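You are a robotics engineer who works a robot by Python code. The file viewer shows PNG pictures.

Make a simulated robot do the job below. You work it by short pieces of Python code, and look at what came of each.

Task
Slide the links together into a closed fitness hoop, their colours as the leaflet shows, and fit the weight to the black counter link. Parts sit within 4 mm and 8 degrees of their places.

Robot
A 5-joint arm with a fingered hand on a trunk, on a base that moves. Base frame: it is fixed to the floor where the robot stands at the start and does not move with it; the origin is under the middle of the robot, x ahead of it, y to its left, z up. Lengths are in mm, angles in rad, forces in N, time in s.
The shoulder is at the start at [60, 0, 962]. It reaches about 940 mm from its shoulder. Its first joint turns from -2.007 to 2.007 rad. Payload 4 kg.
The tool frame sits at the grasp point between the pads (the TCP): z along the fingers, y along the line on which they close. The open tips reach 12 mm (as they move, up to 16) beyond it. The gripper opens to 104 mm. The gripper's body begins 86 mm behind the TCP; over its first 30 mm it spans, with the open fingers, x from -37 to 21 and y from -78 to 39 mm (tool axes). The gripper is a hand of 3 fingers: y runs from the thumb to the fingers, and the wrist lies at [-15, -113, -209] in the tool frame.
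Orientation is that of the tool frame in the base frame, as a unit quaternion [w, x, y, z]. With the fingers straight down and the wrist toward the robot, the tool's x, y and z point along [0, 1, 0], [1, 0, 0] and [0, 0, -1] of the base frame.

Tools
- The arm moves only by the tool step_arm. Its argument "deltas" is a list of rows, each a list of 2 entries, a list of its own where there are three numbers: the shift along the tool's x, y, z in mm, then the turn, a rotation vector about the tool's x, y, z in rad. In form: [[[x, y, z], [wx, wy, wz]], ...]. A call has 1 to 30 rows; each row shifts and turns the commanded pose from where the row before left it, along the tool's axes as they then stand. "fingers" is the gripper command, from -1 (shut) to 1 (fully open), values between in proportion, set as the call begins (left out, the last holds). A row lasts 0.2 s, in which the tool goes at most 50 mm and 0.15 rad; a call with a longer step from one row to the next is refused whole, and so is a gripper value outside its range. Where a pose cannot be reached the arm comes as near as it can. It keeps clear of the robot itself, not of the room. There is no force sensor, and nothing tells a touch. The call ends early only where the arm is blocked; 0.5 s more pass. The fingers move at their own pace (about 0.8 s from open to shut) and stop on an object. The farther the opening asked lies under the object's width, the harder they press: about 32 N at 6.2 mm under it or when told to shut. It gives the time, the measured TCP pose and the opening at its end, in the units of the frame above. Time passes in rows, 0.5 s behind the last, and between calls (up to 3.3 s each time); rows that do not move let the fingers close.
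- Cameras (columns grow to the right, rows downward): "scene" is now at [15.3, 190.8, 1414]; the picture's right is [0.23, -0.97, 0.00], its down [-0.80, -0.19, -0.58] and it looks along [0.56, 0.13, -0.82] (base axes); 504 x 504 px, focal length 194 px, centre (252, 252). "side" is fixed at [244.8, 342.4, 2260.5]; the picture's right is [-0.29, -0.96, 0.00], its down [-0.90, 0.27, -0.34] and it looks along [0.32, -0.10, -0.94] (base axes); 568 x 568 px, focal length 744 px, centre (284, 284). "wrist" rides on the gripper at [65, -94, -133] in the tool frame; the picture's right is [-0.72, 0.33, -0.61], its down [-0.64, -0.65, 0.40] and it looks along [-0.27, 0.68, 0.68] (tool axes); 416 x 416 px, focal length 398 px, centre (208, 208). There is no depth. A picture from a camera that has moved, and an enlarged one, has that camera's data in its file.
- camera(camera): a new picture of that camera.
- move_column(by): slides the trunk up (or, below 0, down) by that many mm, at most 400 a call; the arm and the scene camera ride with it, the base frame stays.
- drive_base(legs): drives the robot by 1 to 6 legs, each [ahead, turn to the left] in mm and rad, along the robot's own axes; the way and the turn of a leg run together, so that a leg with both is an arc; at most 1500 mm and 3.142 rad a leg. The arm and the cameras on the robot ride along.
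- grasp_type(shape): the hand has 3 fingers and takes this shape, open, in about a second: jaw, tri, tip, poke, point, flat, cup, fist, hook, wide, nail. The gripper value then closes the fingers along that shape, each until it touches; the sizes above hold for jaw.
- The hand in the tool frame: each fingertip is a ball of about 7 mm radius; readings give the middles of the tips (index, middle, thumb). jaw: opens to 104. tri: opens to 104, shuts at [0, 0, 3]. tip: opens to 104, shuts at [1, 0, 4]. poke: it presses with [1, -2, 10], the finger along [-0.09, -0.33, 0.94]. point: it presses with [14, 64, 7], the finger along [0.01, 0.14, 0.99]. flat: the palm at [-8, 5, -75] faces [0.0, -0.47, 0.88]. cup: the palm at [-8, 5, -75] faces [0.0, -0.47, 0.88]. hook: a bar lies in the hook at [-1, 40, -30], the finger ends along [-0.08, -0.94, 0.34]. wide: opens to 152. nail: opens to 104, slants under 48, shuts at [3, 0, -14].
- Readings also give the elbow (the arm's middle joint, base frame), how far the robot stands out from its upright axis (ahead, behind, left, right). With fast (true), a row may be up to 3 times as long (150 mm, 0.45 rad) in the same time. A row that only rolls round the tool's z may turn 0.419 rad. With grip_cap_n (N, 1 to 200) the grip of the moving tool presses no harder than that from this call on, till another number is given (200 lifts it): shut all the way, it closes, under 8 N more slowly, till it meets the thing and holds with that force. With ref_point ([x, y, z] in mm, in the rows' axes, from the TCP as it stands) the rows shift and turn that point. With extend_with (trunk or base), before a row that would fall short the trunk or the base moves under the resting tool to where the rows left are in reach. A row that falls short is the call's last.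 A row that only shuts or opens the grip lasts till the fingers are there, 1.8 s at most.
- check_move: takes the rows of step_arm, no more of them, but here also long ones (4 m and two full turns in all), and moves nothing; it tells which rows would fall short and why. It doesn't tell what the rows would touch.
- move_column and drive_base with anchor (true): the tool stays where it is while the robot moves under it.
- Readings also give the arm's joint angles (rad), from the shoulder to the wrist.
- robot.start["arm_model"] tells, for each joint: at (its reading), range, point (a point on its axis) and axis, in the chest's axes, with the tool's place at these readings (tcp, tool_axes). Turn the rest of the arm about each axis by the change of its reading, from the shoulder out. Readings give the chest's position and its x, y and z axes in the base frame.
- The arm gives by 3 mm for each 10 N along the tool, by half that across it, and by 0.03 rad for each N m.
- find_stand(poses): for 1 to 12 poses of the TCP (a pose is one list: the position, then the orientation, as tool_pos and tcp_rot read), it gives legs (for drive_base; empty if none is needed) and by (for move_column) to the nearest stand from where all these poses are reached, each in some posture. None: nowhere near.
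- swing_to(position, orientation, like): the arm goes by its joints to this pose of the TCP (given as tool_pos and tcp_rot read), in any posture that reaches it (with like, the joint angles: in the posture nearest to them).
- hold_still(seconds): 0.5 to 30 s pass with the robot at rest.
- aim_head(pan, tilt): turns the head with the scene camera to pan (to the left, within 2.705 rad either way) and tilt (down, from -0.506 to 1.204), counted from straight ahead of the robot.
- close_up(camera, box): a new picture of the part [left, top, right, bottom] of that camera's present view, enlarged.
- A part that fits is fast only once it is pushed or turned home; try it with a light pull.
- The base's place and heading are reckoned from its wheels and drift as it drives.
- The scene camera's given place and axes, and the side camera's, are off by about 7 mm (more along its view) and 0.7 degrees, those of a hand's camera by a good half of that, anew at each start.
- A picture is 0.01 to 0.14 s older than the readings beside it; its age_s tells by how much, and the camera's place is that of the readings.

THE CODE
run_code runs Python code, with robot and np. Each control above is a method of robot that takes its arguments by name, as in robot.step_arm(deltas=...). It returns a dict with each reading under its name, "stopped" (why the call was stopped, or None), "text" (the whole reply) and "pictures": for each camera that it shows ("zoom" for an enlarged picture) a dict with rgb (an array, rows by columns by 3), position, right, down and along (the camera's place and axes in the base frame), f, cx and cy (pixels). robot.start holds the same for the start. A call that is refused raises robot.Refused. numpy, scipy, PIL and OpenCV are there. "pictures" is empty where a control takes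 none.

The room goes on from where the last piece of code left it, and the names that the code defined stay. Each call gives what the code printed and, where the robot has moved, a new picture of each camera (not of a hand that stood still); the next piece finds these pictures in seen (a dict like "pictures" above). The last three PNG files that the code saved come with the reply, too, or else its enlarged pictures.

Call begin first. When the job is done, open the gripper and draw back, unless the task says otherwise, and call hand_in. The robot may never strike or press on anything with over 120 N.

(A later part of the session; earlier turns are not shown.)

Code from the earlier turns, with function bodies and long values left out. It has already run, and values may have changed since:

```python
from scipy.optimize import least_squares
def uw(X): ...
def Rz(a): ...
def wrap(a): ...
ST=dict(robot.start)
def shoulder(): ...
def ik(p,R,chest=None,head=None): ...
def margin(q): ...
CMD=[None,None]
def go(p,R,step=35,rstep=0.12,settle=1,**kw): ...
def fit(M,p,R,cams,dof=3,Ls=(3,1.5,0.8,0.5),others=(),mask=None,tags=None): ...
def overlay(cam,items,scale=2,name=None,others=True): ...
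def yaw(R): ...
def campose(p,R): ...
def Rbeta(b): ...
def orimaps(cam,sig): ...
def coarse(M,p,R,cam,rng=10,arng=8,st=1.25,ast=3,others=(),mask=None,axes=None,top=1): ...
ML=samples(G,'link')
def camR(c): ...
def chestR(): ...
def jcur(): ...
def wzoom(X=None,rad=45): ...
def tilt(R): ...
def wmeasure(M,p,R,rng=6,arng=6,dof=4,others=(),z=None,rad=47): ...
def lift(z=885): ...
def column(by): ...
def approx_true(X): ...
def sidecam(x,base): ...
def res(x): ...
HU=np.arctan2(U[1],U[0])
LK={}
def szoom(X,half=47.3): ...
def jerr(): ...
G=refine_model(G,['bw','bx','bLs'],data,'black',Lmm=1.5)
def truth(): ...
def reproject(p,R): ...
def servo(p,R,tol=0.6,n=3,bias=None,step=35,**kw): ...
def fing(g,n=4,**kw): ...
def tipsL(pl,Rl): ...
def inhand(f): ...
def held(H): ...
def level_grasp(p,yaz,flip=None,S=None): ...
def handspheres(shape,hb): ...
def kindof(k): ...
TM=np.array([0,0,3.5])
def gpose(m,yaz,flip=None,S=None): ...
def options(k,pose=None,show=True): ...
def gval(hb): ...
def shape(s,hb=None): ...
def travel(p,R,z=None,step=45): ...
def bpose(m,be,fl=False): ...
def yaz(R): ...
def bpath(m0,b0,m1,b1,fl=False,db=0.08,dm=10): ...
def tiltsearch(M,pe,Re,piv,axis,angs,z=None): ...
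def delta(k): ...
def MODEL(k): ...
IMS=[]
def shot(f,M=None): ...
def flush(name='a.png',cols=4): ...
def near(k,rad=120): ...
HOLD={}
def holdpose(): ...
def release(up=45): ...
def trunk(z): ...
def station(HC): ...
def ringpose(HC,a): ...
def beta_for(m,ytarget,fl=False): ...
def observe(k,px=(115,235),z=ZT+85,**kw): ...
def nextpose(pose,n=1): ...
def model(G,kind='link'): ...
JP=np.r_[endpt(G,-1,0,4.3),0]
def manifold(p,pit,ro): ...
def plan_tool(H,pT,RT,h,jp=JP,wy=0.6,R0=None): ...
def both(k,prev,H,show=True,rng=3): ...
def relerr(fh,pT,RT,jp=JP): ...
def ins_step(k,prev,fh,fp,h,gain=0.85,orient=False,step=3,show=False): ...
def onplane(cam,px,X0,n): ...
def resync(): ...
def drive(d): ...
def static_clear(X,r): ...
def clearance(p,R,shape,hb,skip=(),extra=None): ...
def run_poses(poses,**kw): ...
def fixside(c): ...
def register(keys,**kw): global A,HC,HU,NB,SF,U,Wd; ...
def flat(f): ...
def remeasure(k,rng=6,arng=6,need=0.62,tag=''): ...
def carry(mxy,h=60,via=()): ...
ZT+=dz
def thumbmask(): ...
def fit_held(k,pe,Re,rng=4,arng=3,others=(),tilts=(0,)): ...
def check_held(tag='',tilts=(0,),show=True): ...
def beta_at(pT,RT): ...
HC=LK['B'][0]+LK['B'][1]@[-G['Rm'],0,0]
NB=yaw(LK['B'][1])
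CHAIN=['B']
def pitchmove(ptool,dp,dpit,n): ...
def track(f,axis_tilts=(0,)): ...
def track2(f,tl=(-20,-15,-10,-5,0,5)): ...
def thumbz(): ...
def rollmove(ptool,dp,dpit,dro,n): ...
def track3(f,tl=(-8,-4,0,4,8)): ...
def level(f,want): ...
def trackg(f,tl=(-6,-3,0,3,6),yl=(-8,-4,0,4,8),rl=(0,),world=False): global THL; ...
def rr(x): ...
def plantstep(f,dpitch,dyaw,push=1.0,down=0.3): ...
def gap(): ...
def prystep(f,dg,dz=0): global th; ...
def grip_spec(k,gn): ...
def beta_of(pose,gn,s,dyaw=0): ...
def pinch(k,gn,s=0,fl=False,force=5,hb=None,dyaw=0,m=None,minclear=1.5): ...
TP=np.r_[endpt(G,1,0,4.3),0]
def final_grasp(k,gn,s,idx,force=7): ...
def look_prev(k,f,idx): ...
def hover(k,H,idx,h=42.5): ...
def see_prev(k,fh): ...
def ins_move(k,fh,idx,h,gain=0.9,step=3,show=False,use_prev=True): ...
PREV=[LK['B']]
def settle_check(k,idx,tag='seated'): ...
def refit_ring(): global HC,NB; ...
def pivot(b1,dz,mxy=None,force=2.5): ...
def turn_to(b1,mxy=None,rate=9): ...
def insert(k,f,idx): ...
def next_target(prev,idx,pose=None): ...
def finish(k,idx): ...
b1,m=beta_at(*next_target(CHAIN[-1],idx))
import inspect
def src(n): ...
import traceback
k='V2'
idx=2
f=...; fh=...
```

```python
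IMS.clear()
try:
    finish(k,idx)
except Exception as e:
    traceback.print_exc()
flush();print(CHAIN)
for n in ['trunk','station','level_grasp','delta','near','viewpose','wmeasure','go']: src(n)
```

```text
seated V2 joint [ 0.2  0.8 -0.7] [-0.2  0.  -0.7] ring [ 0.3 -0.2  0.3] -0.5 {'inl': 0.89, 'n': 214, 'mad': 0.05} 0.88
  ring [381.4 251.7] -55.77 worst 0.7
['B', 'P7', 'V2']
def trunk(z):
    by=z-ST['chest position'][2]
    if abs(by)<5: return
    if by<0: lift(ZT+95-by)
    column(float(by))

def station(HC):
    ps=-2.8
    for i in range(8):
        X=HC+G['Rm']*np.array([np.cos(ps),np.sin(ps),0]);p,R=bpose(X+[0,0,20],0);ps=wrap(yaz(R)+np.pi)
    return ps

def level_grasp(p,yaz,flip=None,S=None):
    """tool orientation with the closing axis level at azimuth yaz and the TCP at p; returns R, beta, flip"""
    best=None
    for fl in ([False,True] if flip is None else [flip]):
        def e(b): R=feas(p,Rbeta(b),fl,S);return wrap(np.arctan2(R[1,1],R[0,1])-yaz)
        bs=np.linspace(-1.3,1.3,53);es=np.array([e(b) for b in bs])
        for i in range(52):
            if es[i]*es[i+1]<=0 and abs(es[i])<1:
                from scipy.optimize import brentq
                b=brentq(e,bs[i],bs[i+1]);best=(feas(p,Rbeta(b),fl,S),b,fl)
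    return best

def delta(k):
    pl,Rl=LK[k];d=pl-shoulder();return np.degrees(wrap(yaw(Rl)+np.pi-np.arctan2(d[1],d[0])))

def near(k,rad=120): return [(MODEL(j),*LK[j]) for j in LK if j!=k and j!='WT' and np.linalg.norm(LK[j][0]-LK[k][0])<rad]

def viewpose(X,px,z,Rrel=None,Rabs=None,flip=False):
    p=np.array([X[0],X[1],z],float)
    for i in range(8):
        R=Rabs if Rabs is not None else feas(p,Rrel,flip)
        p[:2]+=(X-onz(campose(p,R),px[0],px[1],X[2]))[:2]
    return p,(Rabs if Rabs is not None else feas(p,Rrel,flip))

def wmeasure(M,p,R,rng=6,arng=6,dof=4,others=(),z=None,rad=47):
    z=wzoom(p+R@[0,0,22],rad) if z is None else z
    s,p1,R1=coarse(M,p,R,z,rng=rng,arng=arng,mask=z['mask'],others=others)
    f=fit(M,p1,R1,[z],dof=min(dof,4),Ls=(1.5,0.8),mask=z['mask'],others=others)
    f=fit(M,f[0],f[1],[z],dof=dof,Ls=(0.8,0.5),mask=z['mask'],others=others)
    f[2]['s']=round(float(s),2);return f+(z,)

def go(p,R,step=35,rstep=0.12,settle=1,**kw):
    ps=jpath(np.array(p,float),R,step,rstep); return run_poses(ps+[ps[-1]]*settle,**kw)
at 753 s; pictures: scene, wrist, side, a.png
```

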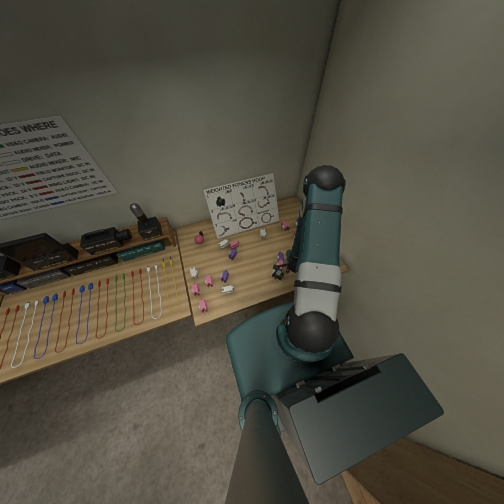

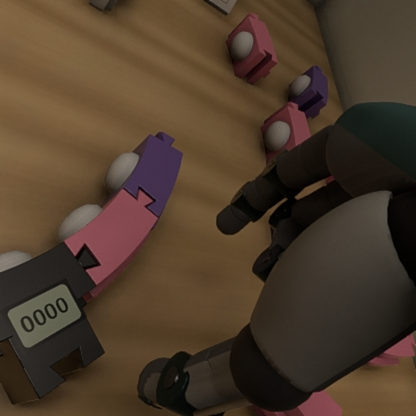

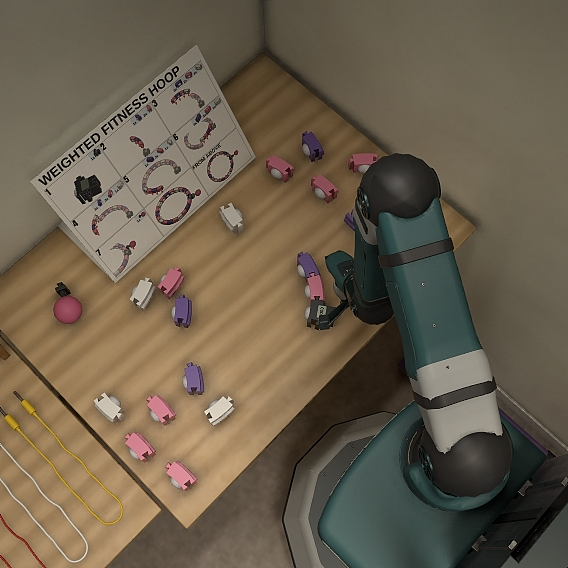

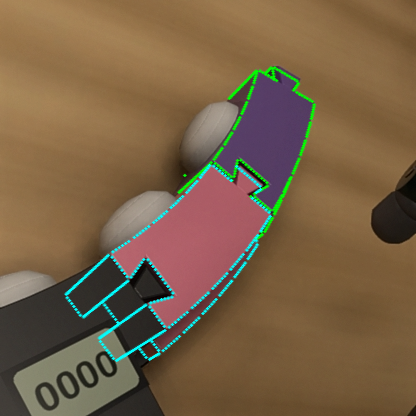

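```python
def opts(k,pose=None):
    pose=LK[k] if pose is None else pose;out=[]
    for gn in ('side','endO','endI'):
        for s in (0,1):
            m,a,hb,_=grip_spec(k,gn);g=gpose(pose[0]+pose[1]@m,yaw(pose[1])+a+s*np.pi,False)
            if g is None or abs(g[2])>0.95: continue
            c=min(clearance(g[0]+[0,0,dz],g[1],'tip',hb,skip=(k,)) for dz in (0,10,25,45))
            out.append((gn,s,round(np.degrees(g[2])),round(float(margin(ik(g[0],g[1]))),2),c))
    return out
for j in LK:
    if j not in CHAIN and j!='WT': print(j,round(delta(j)),opts(j))
for i in range(3,20):
    pose=ringpose(HC,NB+i*np.radians(18));print(i,[(gn,s,round(np.degrees(beta_of(pose,gn,s)))) for gn in ('side','endO','endI') for s in (0,1) if abs(beta_of(pose,gn,s))<0.95])
```

```text
P1 9 [('side', 0, -8, 1.17, (-1.4, 'V1'))]
P2 1 [('side', 0, -2, 0.5, (13.0, 'table'))]
P3 125 [('endO', 0, -42, 1.08, (22.3, 'P4')), ('endI', 0, -23, 0.97, (23.5, 'table'))]
P4 123 [('endO', 0, -38, 1.1, (20.7, 'P3')), ('endI', 0, -21, 1.16, (19.4, 'P3'))]
P5 176 [('side', 1, 2, 1.03, (13.0, 'table'))]
P6 48 [('side', 0, -49, 0.77, (13.2, 'table')), ('endO', 0, 25, 0.77, (23.5, 'table')), ('endI', 0, 48, 0.78, (23.7, 'table'))]
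P8 59 [('endO', 0, 15, 0.66, (23.5, 'table')), ('endI', 0, 31, 0.64, (23.6, 'table'))]
P9 53 [('endO', 0, 21, 0.71, (9.9, 'W4')), ('endI', 0, 39, 0.7, (7.7, 'W4'))]
P10 50 [('side', 0, -52, 0.51, (13.2, 'table')), ('endO', 0, 22, 0.46, (9.9, 'P9')), ('endI', 0, 42, 0.49, (12.1, 'P9'))]
V1 36 [('side', 0, -31, 0.85, (13.1, 'table')), ('endO', 0, 41, 0.8, (5.4, 'P1'))]
V3 36 [('side', 0, -31, 0.55, (13.1, 'table')), ('endO', 0, 40, 0.53, (8.8, 'W3'))]
V4 103 [('endO', 0, -17, 0.6, (23.5, 'table')), ('endI', 0, -5, 0.5, (23.5, 'table'))]
V5 -52 [('endO', 1, -47, 0.74, (23.7, 'table')), ('endI', 1, -27, 0.79, (23.6, 'table'))]
W1 -90 [('endO', 1, -7, 1.26, (23.5, 'table')), ('endI', 1, 3, 1.26, (23.5, 'table'))]
W2 11 [('side', 0, -8, 1.22, (11.6, 'P1'))]
W3 -30 [('side', 0, 21, 0.38, (2.1, 'V3'))]
W4 -118 [('endO', 1, 14, 1.0, (16.9, 'P9')), ('endI', 1, 26, 0.93, (14.9, 'P9'))]
3 [('endO', 0, -23), ('endI', 0, -10)]
4 [('endO', 0, -42), ('endI', 0, -23)]
5 [('side', 1, 34), ('endI', 0, -40)]
6 [('side', 1, 19)]
7 [('side', 1, 8)]
8 [('side', 1, -2)]
9 [('side', 1, -12)]
10 [('side', 1, -23)]
11 [('side', 1, -40), ('endO', 1, 33)]
12 [('endO', 1, 17), ('endI', 1, 32)]
13 [('endO', 1, 5), ('endI', 1, 16)]
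14 [('endO', 1, -7), ('endI', 1, 3)]
15 [('endO', 1, -22), ('endI', 1, -11)]
16 [('side', 0, 44), ('endO', 1, -50), ('endI', 1, -30)]
17 [('side', 0, 15)]
18 [('side', 0, -3)]
19 [('side', 0, -23), ('endO', 0, 50)]
at 753 s; pictures: none, as the robot has not moved
```

```python
def prep_link(k,gn,s,idx,gn2=None,s2=None,force=4,via=()):
    HOLD['F']=None;pinch(k,gn,s,force=force);f=check_held('picked',show=False);print('     tips',tipsL(*f[:2])[[0,2]].round(1).tolist())
    carry(HC,via=via);check_held('carried')
    b1,m=beta_at(*next_target(CHAIN[-1],idx)) if gn2 is None else (None,None)
    if b1 is not None:
        print('  turn from',round(np.degrees(HOLD['be'])),'to',round(np.degrees(b1)))
        turn_to(b1,HC);release()
def tryit(fn):
    IMS.clear()
    try: fn();ok=True
    except Exception as e:
        print('FAILED',repr(e));print(''.join(traceback.format_tb(e.__traceback__)[-2:])[:600]);ok=False
    if IMS: flush()
    return ok
k='P4';idx=3
tryit(lambda: prep_link(k,'endO',0,idx))
```

```text
pinch endO P4 moved [2.2 1. ] -0.1 z -0.6 {'inl': 0.85, 'n': 402, 'mad': 0.1, 's': 0.76}
  held P4 endO 0 beta -38 width 58.6 59.7 clear (20.7, 'P3')
  picked in hand [0.3 1.2 1. ] 1.3 tilt [-0.3 -0.3] {'inl': 0.95, 'n': 327, 'mad': 0.053} 59.7
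     tips [[-3.3, 38.4, 29.7], [4.8, -34.3, 30.3]]
  carried in hand [-0.3  0.1  0.1] -0.1 tilt [-0.3 -0.1] {'inl': 0.92, 'n': 326, 'mad': 0.066} 59.6
  turn from -38 to -22
  turn in hand [ 2.2 -0.5  0.7] 3.6 tilt [-0.3  0.1] {'inl': 0.93, 'n': 299, 'mad': 0.083} 59.5
     tips [[-3.0, 39.5, 25.6], [1.0, -34.0, 26.6]]
at 775 s; pictures: scene, wrist, side, a.png
```

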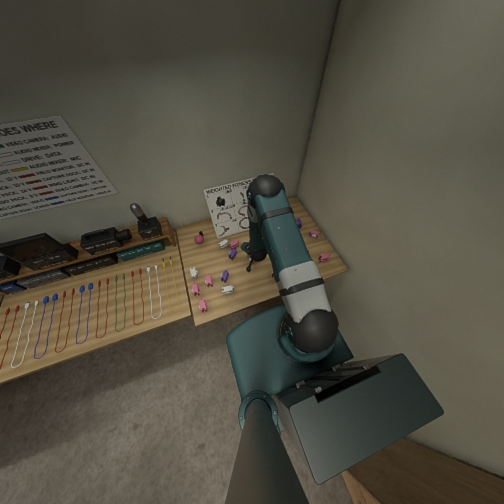

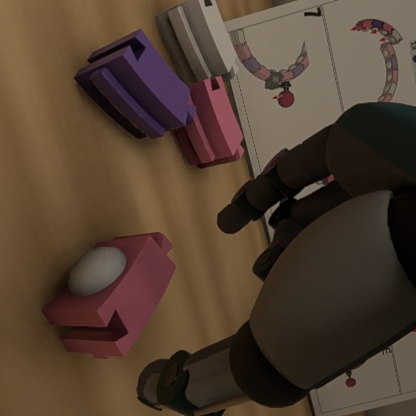

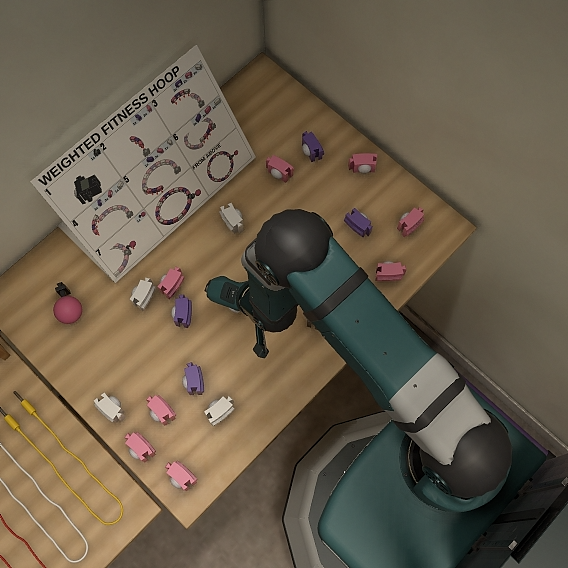

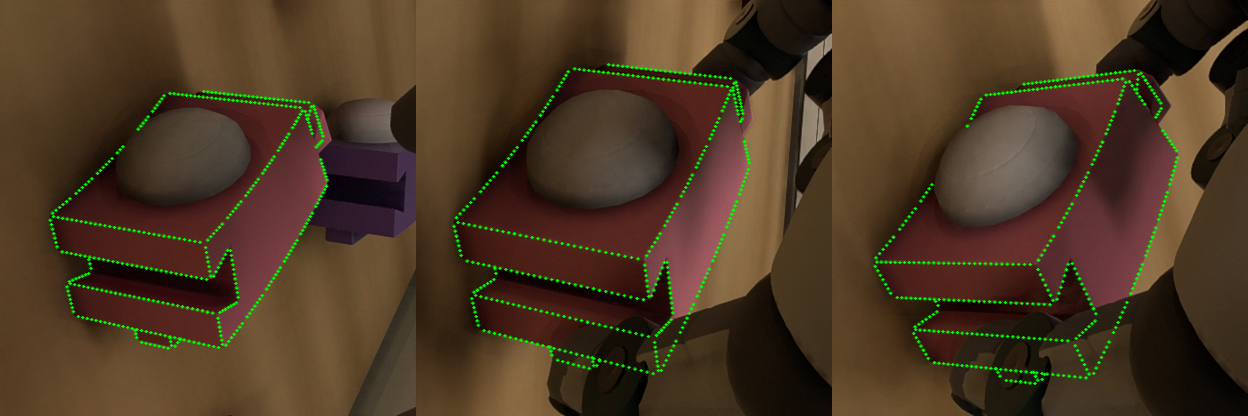

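```python
def place(k,gn,s,idx):
    global f,fh
    HOLD['F']=None;f=final_grasp(k,gn,s,idx);fh=insert(k,f,idx);finish(k,idx)
tryit(lambda: place('P4','endO',0,3))
```

```text
pinch endO P4 moved [-0.3 -0.3] -0.2 z 0.1 {'inl': 0.87, 'n': 390, 'mad': 0.101, 's': 0.8}
  held P4 endO 0 beta -27 width 56.1 56.2 clear (24.7, 'table')
  final in hand [-0.2  0.7  0.3] 0.3 tilt [-0.3 -0.1] {'inl': 0.89, 'n': 318, 'mad': 0.078} 56.2
  trim in hand [ 0.3  0.1 -0.4] 0.5 tilt [-0.4  0.3] {'inl': 0.91, 'n': 313, 'mad': 0.083} 56.2
   tips [[-2.1, 37.7, 31.3], [5.6, -32.5, 29.6]]
  prev [ 0.1  0.6 -0.1] -0.1 {'inl': 0.85, 'n': 220, 'mad': 0.069, 's': 0.91} held [-0.8  2.1] {'inl': 0.96, 'n': 313, 'mad': 0.073}
  hover err [-0.39  0.17 41.28] [0.2 0.4 2.4] planned [0.1 0.4 2.4] {'inl': 0.96, 'n': 316, 'mad': 0.088}
  h 40.3 err [-0.6  0.  40.2] [-0.   0.5  1.5] slip [-0.2 -0.   0. ] 0.95 prev seen [ 1.6 -0.8] n117
  h 35.5 err [-1.1 -1.3 38. ] [-1.8  4.3  3. ] slip [-1.2 -0.6  1.7] 0.95 prev seen [ 0.1 -1.7] n117
  h 31.5 err [-1.4 -1.1 31.6] [-2.1  7.2  3.1] slip [-2.1 -0.6  0.1] 0.96 prev seen [-1.7 -1.2] n124
FAILED RuntimeError('caught')
  File "code81", line 3, in place
    HOLD['F']=None;f=final_grasp(k,gn,s,idx);fh=insert(k,f,idx);finish(k,idx)
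                                                ~~~~~~^^^^^^^^^
  File "code74", line 35, in insert
    raise RuntimeError('caught')
at 795 s; pictures: scene, wrist, side, a.png
```

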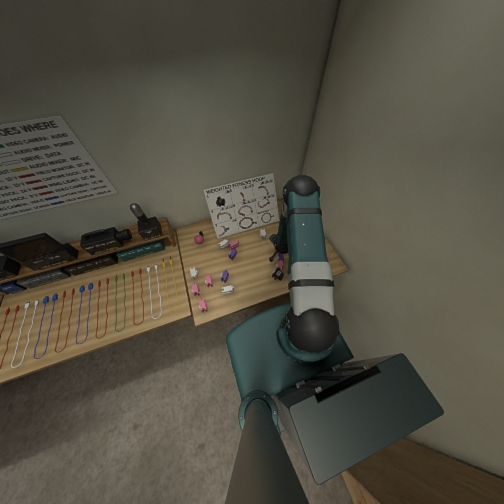

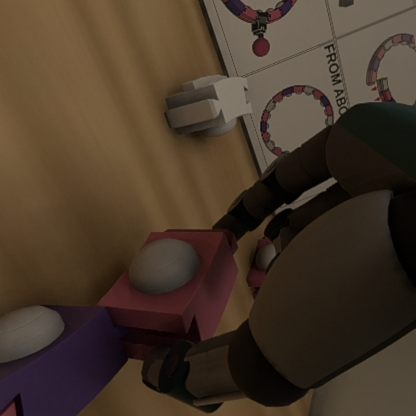

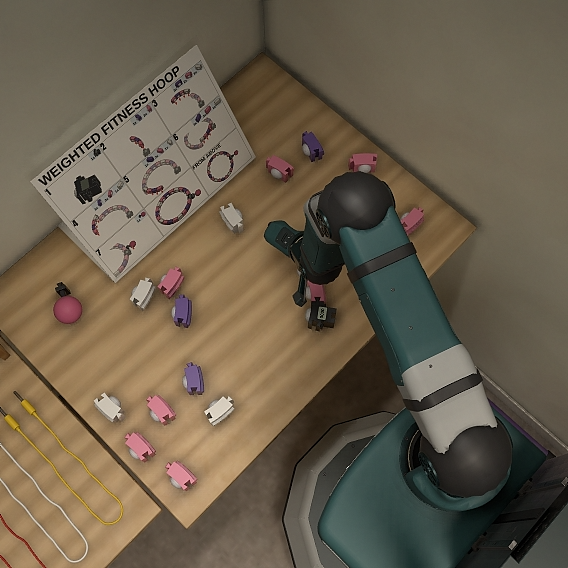

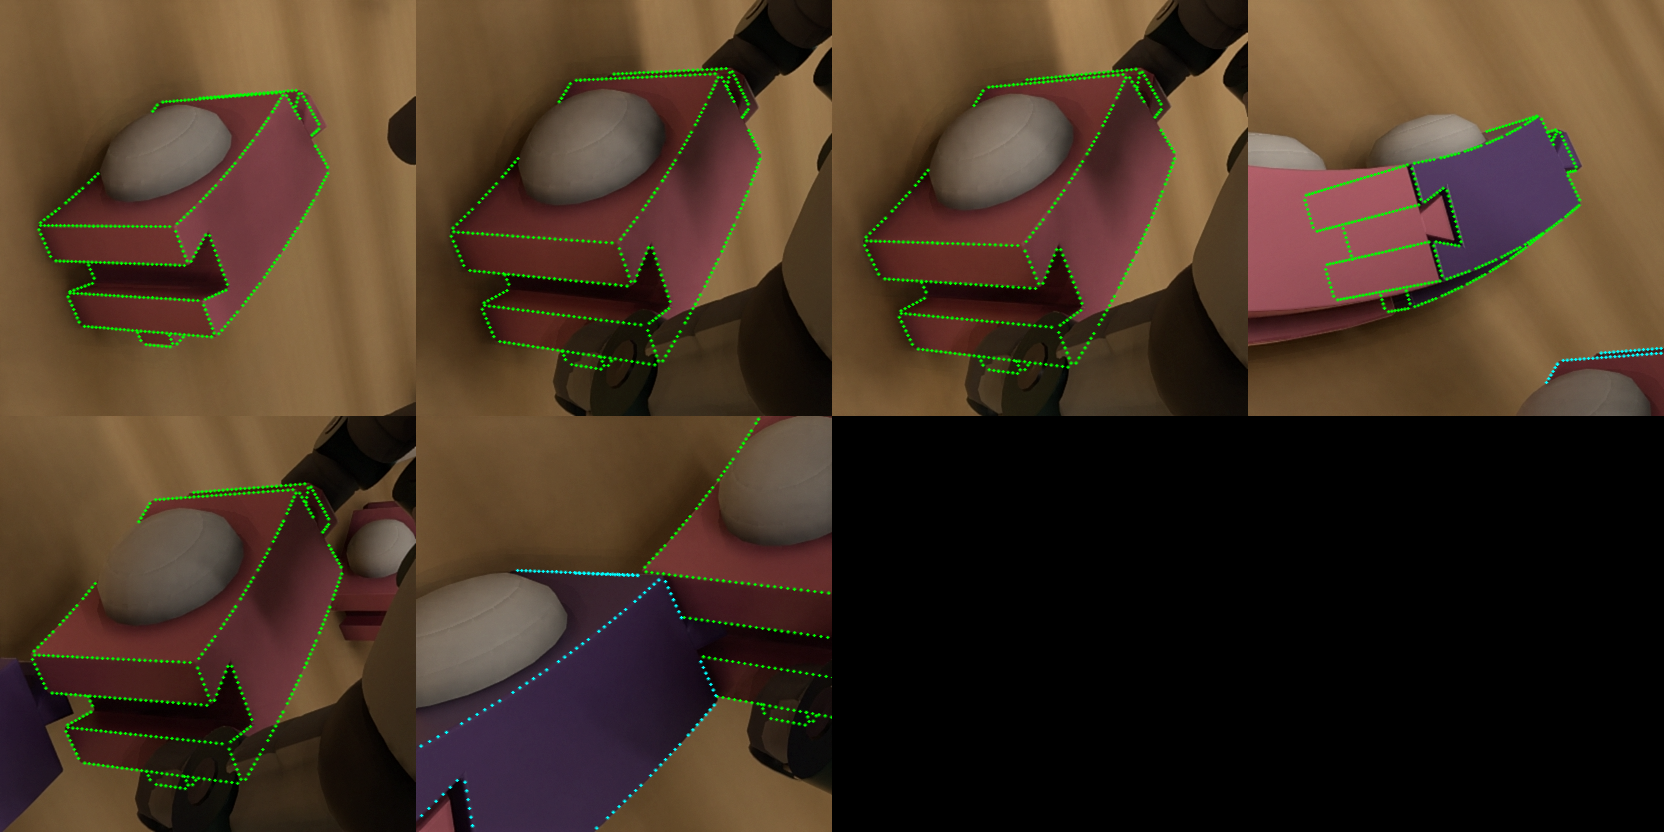

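```python
def back_to_stage(k):
    go(CMD[0]+[0,0,14],CMD[1],step=4,settle=0);go(CMD[0]+[0,0,16],CMD[1],step=10,settle=0)
    m=np.r_[HC[:2],ZT+HOLD['z']];pa=CMD[0]+CMD[1]@TM;p,R=bpose(np.r_[m[:2],pa[2]],HOLD['be']);go(p,R,step=30,settle=0)
    p,R=bpose(m,HOLD['be']);b=servo(p+[0,0,8],R,step=20,tol=1);HOLD['b']=servo(p+[0,0,0.3],R,bias=b,step=4,n=1,tol=1)
    LK[k]=holdpose();release()
def t():
    back_to_stage('P4');remeasure('P4')
    for j in CHAIN[::-1]: observe(j)
    refit_ring()
tryit(t)
```

```text
P4 moved [ 2.2 -0.7] 3.0 z 0.2 {'inl': 0.85, 'n': 385, 'mad': 0.096, 's': 0.83}
  observe V2 moved [-1.  -2.6] 2.8 z -0.2 {'inl': 0.93, 'n': 197, 'mad': 0.043, 's': 0.83}
  observe P7 moved [ 1.  -2.4] 0.8 z 0.2 {'inl': 0.96, 'n': 211, 'mad': 0.055, 's': 0.86}
  observe B moved [ 2.4 -3. ] 1.3 z 1.4 {'inl': 0.84, 'n': 413, 'mad': 0.095, 's': 0.87}
  ring [378.2 246.2] -54.49 worst 0.7
at 811 s; pictures: scene, wrist, side, a.png
```

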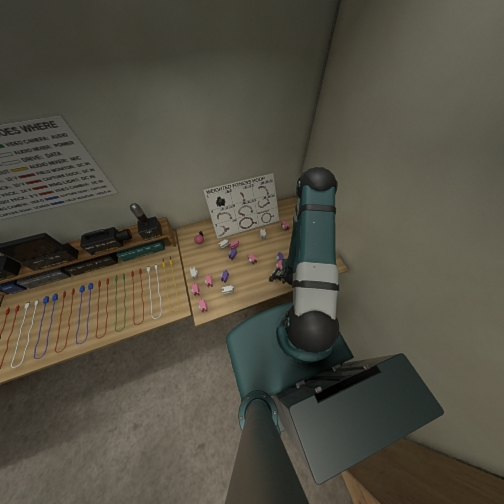

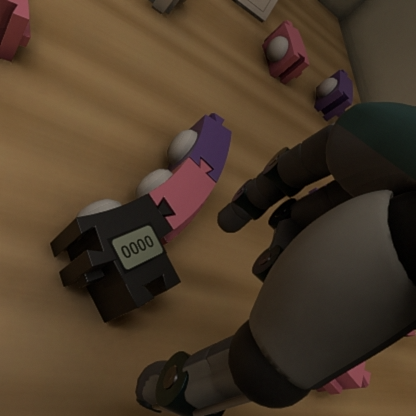

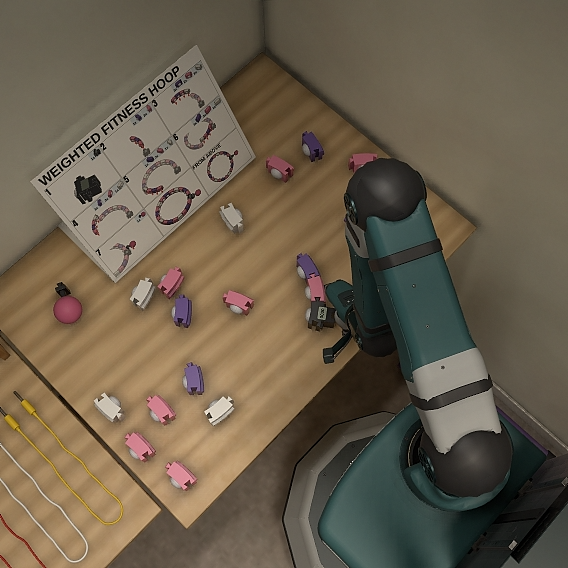

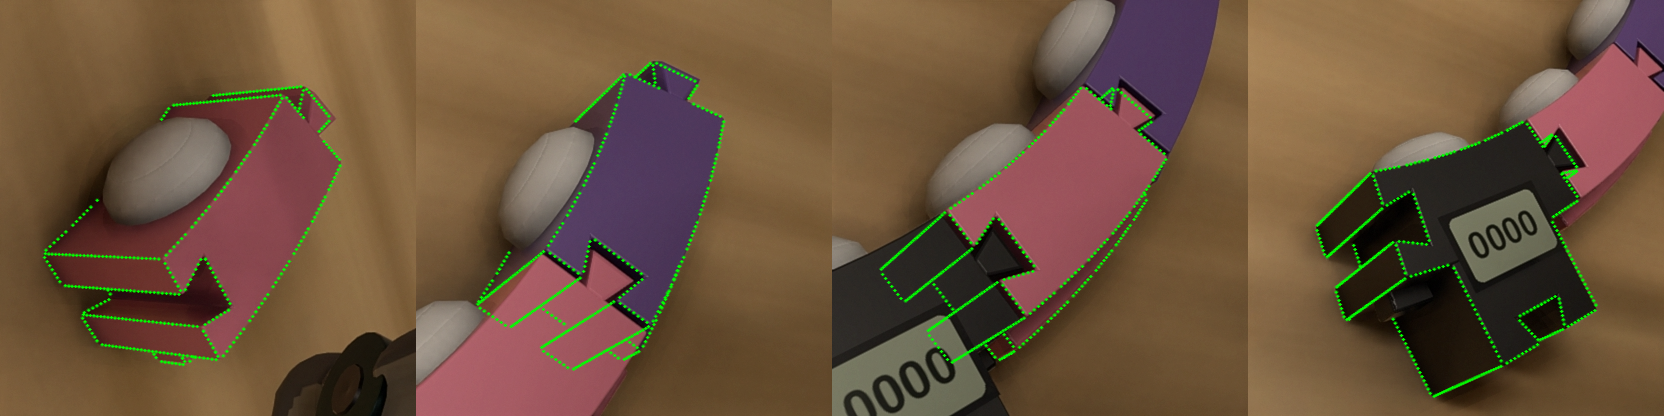

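```python
def need(k,gn,s,idx):
    pT,RT=next_target(CHAIN[-1],idx);return beta_of((pT,RT),gn,s),beta_of(LK[k],gn,s)
def dneed(k,idx):
    """degrees by which the link's heading (relative to the arm) is off from what its place needs"""
    pT,RT=next_target(CHAIN[-1],idx);d=pT-shoulder();return np.degrees(wrap(np.radians(delta(k))-(yaw(RT)+np.pi-np.arctan2(d[1],d[0]))))
def align(k,gn,s,idx,tol=1.6,maxstep=25,n=5):
    for i in range(n):
        b1,b0=need(k,gn,s,idx);print('  align',k,'beta',round(np.degrees(b0),1),'->',round(np.degrees(b1),1),'d',round(dneed(k,idx),1))
        if abs(b1-b0)<np.radians(tol): return
        HOLD['F']=None;pinch(k,gn,s,force=2.5);HOLD['F']=2.5;check_held('align',show=False)
        b1,m=beta_at(*next_target(CHAIN[-1],idx));db=b1-HOLD['be']
        if gn!='side': db=np.clip(db*(1.25 if db>0 else 1.1),-np.radians(maxstep),np.radians(maxstep))
        turn_to(HOLD['be']+db,HC);release();remeasure(k,tag='released')
    raise RuntimeError('align')
def final_grasp(k,gn,s,idx,force=7):
    pinch(k,gn,s,force=force);f=check_held('final');print('   tips',tipsL(*f[:2])[[0,2]].round(1).tolist());return f
AIM=[0.0,0.6]
def fkerr(H,idx,aim):
    pT,RT=next_target(CHAIN[-1],idx,PREV[0]);e,er=relerr(held(H),pT,RT);e=e-[aim[0],aim[1],0];return e,RT
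def creep(H,idx,hs,aim,gain=0.75):
    log=[]
    for h in hs:
        e,RT=fkerr(H,idx,aim);d=-(RT@[e[0],e[1],0])*gain+[0,0,np.clip(h-e[2],-3,3)];p=CMD[0]+d;go(p,reproject(p,CMD[1]),step=4,settle=0)
        log.append(fkerr(H,idx,aim)[0].round(1).tolist())
    return log
def see(k,H,idx,use_prev=True,show=False,w=0.7):
    prev=CHAIN[-1];fh2=fit_held(k,*held(H),rng=3,others=[(MODEL(prev),*LK[prev])]);H2=inhand(fh2);fp=see_prev(k,fh2) if use_prev else None;txt=''
    if fp is not None:
        dv=(fp[0]+fp[1]@TP)-(LK[prev][0]+LK[prev][1]@TP);PREV[0]=(LK[prev][0]+dv*w,LK[prev][1]);txt='prev seen %s n%d'%((LK[prev][1].T@dv)[:2].round(1),fp[2]['n'])
    e,er=relerr(fh2,*next_target(prev,idx,PREV[0]))
    if show: IMS.append(overlay((fh2 if fp is None else fp)[3],[(MODEL(k),*fh2[:2]),(MODEL(prev),*(LK[prev] if fp is None else fp[:2]))],1))
    slip=H[1].T@(H2[0]+H2[1]@JP-H[0]-H[1]@JP)
    print('  err',e.round(1),er.round(1),'slip',slip.round(1),fh2[2]['inl'],txt)
    if fh2[2]['inl']<0.65: raise RuntimeError('poor fit')
    return fh2,H2,e,er,slip
def insert(k,f,idx):
    H=look_prev(k,f,idx);fh,pT,RT=hover(k,H,idx,h=43.5);PREV[0]=LK[CHAIN[-1]];H=inhand(fh)
    fh,H,e,er,sl=see(k,H,idx);aim=np.array([AIM[0],AIM[1]+0.1*abs(er[2])])
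    for attempt in range(3):
        print('  ',creep(H,idx,[42,40.8],aim));fh,H,e,er,sl=see(k,H,idx);er0=er
        for i in range(4):
            lg=creep(H,idx,[39.8-0.25*i],aim)
            if np.hypot(*lg[-1][:2])<0.5: break
        print('  ',lg,creep(H,idx,[38,36.8,35.5],aim,gain=0.5));fh,H,e,er,sl=see(k,H,idx,show=True)
        if e[2]<36.9 and abs(er[:2]-er0[:2]).max()<2: break
        print('  caught, up again');go(CMD[0]+[0,0,8],CMD[1],step=4,settle=0);fh,H,e,er,sl=see(k,H,idx)
        if abs(er[:2]).max()>3: raise RuntimeError('caught and leaning')
        aim=aim+[0,0.4]
    else: raise RuntimeError('caught')
    hend=0.3 if HOLD['gn']=='side' else 38-(HOLD['z']-7.5)+1.5
    for h in [31.5,24]+([16,8] if hend<5 else [])+[hend]:
        fh,e,er,sl=ins_move(k,fh,idx,h,gain=0.4 if h>30 else 0.3,show=h==hend,use_prev=h>30)
        if e[2]>h+2.6 or abs(er[:2]).max()>4.5: raise RuntimeError('stuck on the way')
    return fh
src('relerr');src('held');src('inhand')
k='P4'
tryit(lambda: align('P4','endO',0,3))
```

```text
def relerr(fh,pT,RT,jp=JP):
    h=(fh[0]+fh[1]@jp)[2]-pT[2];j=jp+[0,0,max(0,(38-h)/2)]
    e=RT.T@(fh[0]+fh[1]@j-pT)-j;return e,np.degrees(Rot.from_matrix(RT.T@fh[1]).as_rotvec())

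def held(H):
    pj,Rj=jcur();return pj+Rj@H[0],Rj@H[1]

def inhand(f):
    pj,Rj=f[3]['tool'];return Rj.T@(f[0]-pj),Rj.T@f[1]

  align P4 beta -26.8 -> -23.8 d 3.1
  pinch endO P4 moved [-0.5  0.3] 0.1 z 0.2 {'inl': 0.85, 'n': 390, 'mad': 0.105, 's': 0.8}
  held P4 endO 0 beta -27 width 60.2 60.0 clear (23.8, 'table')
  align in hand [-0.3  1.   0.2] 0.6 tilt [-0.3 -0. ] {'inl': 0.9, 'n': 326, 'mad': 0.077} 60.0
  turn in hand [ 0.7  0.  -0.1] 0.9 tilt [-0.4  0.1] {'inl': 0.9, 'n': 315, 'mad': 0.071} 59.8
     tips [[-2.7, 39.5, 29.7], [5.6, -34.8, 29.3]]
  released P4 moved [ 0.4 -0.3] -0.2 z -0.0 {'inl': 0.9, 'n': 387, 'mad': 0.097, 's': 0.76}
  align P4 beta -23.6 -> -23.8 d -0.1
at 825 s; pictures: scene, wrist, side, a.png
```

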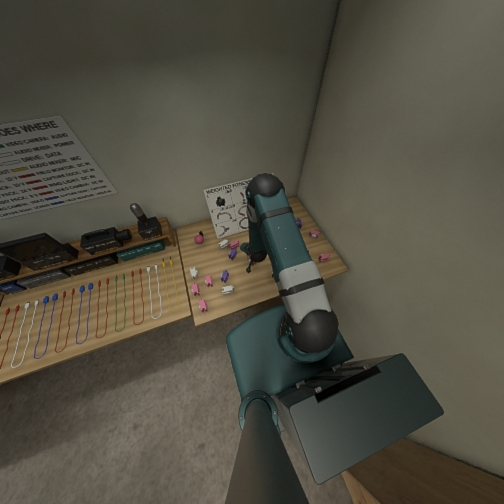

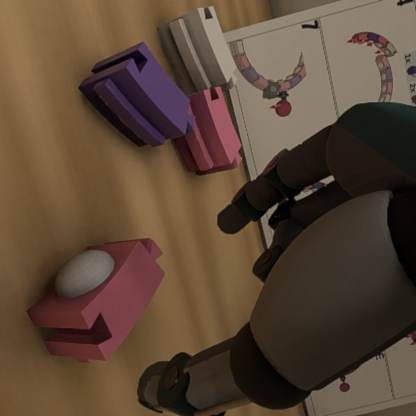

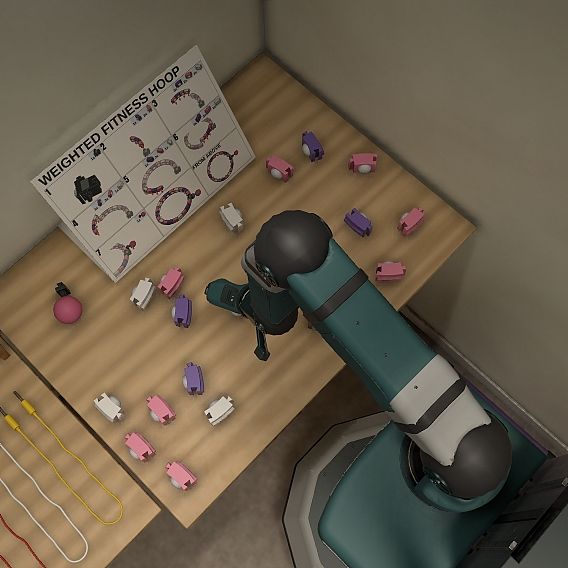

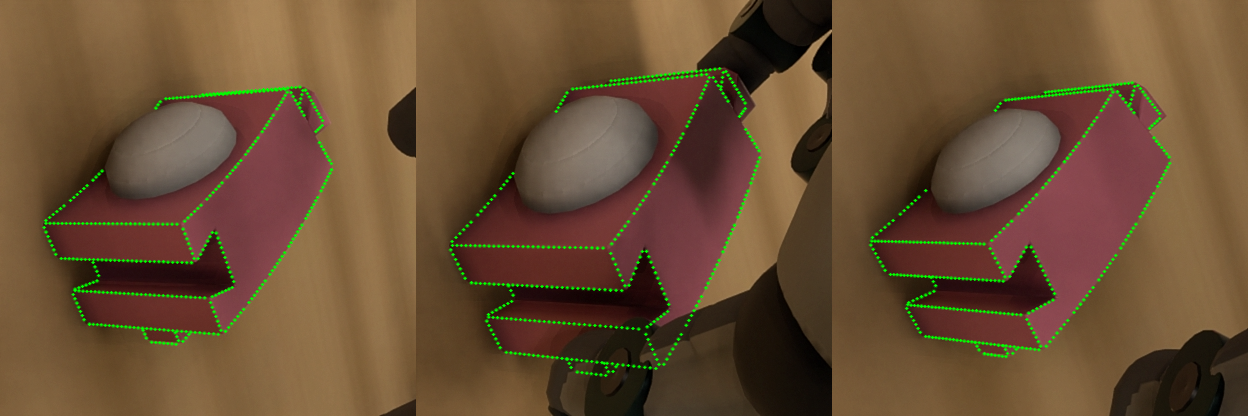

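```python
tryit(lambda: place('P4','endO',0,3))
```

```text
pinch endO P4 moved [0.1 0.5] -0.0 z 0.4 {'inl': 0.89, 'n': 391, 'mad': 0.072, 's': 0.82}
  held P4 endO 0 beta -24 width 57.6 56.4 clear (23.5, 'table')
  final in hand [-1.1  0.7 -0.4] 1.0 tilt [-0.1 -0.1] {'inl': 0.88, 'n': 319, 'mad': 0.075} 56.4
   tips [[-3.2, 38.4, 30.7], [6.0, -33.2, 31.8]]
  prev [-1.1  0.   0.3] -0.3 {'inl': 0.81, 'n': 224, 'mad': 0.057, 's': 0.89} held [ 0.3 -0.7] {'inl': 0.96, 'n': 317, 'mad': 0.071}
  hover err [ 0.41  0.5  42.86] [0.  0.1 0.5] planned [0.  0.1 0.4] {'inl': 0.94, 'n': 317, 'mad': 0.087}
  err [-1.   0.4 42.8] [-0.   0.1 -0.4] slip [ 0.  0. -0.] 0.96 prev seen [2.  0.8] n145
   [[-1.4, -1.3, 40.6], [-0.1, -0.9, 41.2]]
  err [ 1.9  0.9 41.8] [-0.8 -0.4  1. ] slip [ 1.3 -0.2  0.6] 0.94 prev seen [ 1.5 -1.3] n141
   [[-0.4, -0.1, 38.3]] [[-0.5, -0.2, 38.1], [-0.4, 0.1, 37.7], [0.9, 0.6, 37.0]]
  err [-2.2 -0.6 39.5] [-2.8  3.8  0.4] slip [-2.5 -0.6  2.5] 0.95 prev seen [1.8 0.7] n139
  caught, up again
  err [-2.1 -0.6 43.8] [-1.1  0.9 -0.6] slip [ 0.7  0.7 -1.9] 0.95 prev seen [2.3 1. ] n145
   [[-1.0, -1.8, 40.5], [-0.3, 0.3, 40.8]]
  err [ 0.   2.1 40.8] [-1.2  1.  -0.5] slip [ 0.  0. -0.] 0.95 prev seen [ 2.1 -0.2] n143
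   [[0.3, -0.2, 40.0]] [[-0.0, -1.0, 37.1], [0.0, -0.9, 37.3], [0.6, 0.6, 36.0]]
  err [-0.1  0.7 36.4] [-1.7  2.4 -0.4] slip [-0.6 -0.2  0.4] 0.96 prev seen [1.9 0.8] n133
  h 31.5 err [ 0.2  0.6 30.5] [-1.3  1.2 -0.3] slip [ 0.5  0.  -0.2] 0.95 prev seen [1.9 0.7] n130
  h 24 err [ 1.3  0.6 24. ] [-1.5  2.   0.3] slip [-0.6  0.1 -0. ] 0.93 
  h 15.99116218297479 err [ 1.7  0.8 17.3] [-1.5  2.1  0.4] slip [ 0.1 -0.1  0.2] 0.93 
  seated P4 joint [ 0.3 -0.3 -0.6] [-0.5 -0.  -1. ] ring [ 1.3 -0.1 -0.1] -1.5 {'inl': 0.91, 'n': 196, 'mad': 0.046} 0.85
  ring [379.1 247.5] -55.03 worst 0.5
at 855 s; pictures: scene, wrist, side, a.png
```

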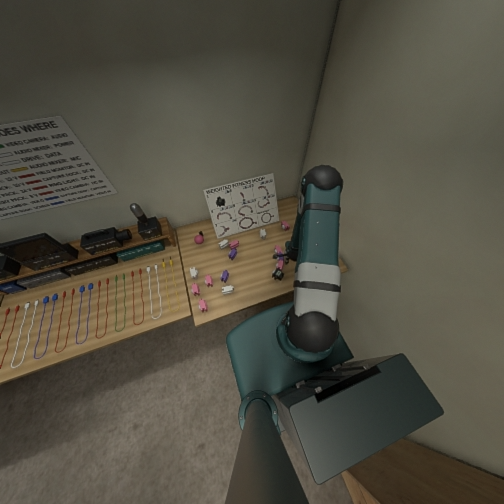

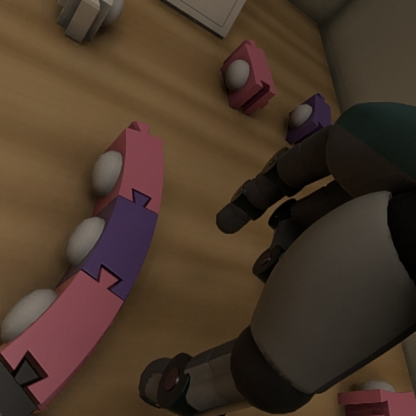

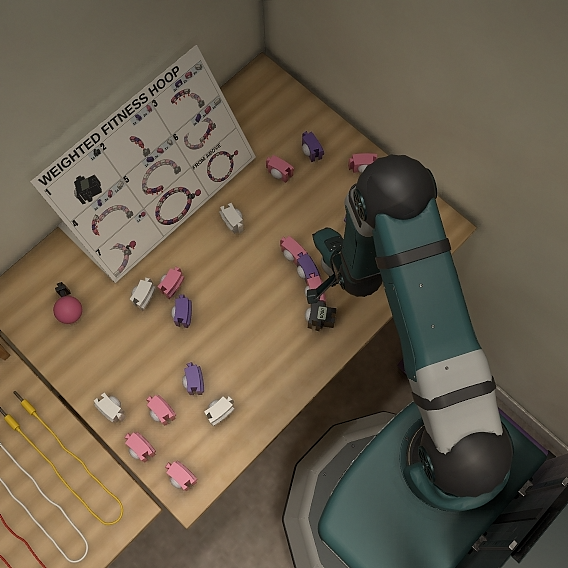

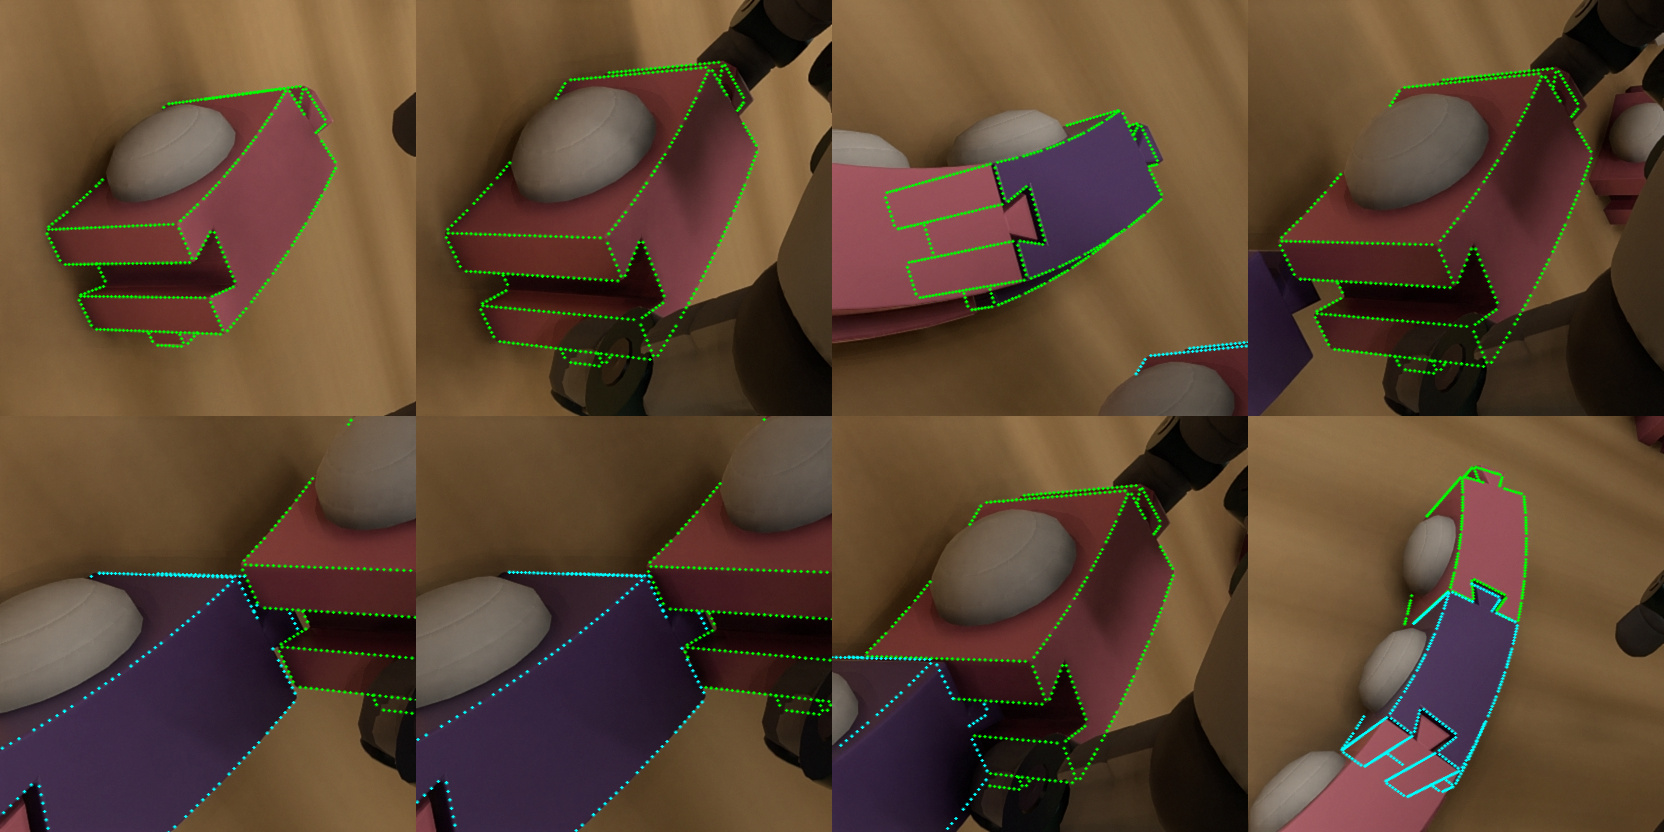

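```python
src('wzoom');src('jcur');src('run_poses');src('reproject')
rng_=np.random.default_rng(1);rows=[]
p0=CMD[0].copy();pl,Rl=LK['P4']
for i in range(12):
    p=CMD[0]+np.r_[rng_.uniform(-1,1,2),-1.0];go(p,reproject(p,CMD[1]),step=4,settle=0)
    z=wzoom(pl+[0,0,19],50);f_=fit(ML,pl,Rl,[z],dof=3,Ls=(2,1,0.5),mask=z['mask'],others=near('P4'));pj,Rj=z['tool']
    rows.append(np.r_[CMD[0]-p0,pj-CMD[0],f_[0][:2]-pl[:2],np.array(ST['tool_pos'])-CMD[0]])
rows=np.array(rows);print(rows.round(1));print(rows.std(0).round(2))
print('true-cmd',(rows[:,3:5]-rows[:,6:8]).std(0))
```

```text
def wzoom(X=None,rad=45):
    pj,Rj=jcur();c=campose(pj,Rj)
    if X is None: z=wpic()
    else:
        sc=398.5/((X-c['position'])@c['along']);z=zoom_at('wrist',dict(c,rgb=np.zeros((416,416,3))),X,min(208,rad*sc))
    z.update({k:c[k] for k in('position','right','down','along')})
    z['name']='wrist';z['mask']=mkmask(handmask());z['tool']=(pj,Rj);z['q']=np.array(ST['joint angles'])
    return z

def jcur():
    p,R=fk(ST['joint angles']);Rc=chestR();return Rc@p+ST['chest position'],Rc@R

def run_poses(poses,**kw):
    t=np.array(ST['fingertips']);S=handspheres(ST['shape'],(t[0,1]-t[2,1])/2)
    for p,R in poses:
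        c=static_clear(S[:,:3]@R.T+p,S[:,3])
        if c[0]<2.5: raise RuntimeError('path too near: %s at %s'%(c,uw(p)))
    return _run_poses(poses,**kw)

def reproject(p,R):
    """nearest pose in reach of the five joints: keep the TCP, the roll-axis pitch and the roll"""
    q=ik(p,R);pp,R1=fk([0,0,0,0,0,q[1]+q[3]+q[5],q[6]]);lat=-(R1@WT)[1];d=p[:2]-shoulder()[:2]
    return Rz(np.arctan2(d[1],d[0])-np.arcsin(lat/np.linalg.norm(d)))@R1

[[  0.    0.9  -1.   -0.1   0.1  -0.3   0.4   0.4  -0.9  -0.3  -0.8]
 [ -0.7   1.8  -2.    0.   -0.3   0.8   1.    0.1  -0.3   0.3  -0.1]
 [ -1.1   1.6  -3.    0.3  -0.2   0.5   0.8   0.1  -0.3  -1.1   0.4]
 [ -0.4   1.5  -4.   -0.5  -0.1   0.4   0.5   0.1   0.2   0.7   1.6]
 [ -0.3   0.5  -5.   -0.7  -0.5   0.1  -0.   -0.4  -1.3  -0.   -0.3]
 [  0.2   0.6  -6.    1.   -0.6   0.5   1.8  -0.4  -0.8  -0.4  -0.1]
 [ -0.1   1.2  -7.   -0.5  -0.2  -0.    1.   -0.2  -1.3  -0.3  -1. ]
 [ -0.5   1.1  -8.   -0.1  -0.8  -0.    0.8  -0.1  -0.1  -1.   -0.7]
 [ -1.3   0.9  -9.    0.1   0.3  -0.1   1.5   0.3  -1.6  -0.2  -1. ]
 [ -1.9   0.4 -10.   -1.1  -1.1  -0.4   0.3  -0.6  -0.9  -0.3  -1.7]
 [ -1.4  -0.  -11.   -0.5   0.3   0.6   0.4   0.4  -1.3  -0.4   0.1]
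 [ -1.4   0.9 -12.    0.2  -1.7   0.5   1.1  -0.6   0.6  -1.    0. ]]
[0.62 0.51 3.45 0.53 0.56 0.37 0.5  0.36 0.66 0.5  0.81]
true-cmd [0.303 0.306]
at 861 s; pictures: scene, wrist, side, 1122_zoom.png, 1124_zoom.png, 1126_zoom.png
```

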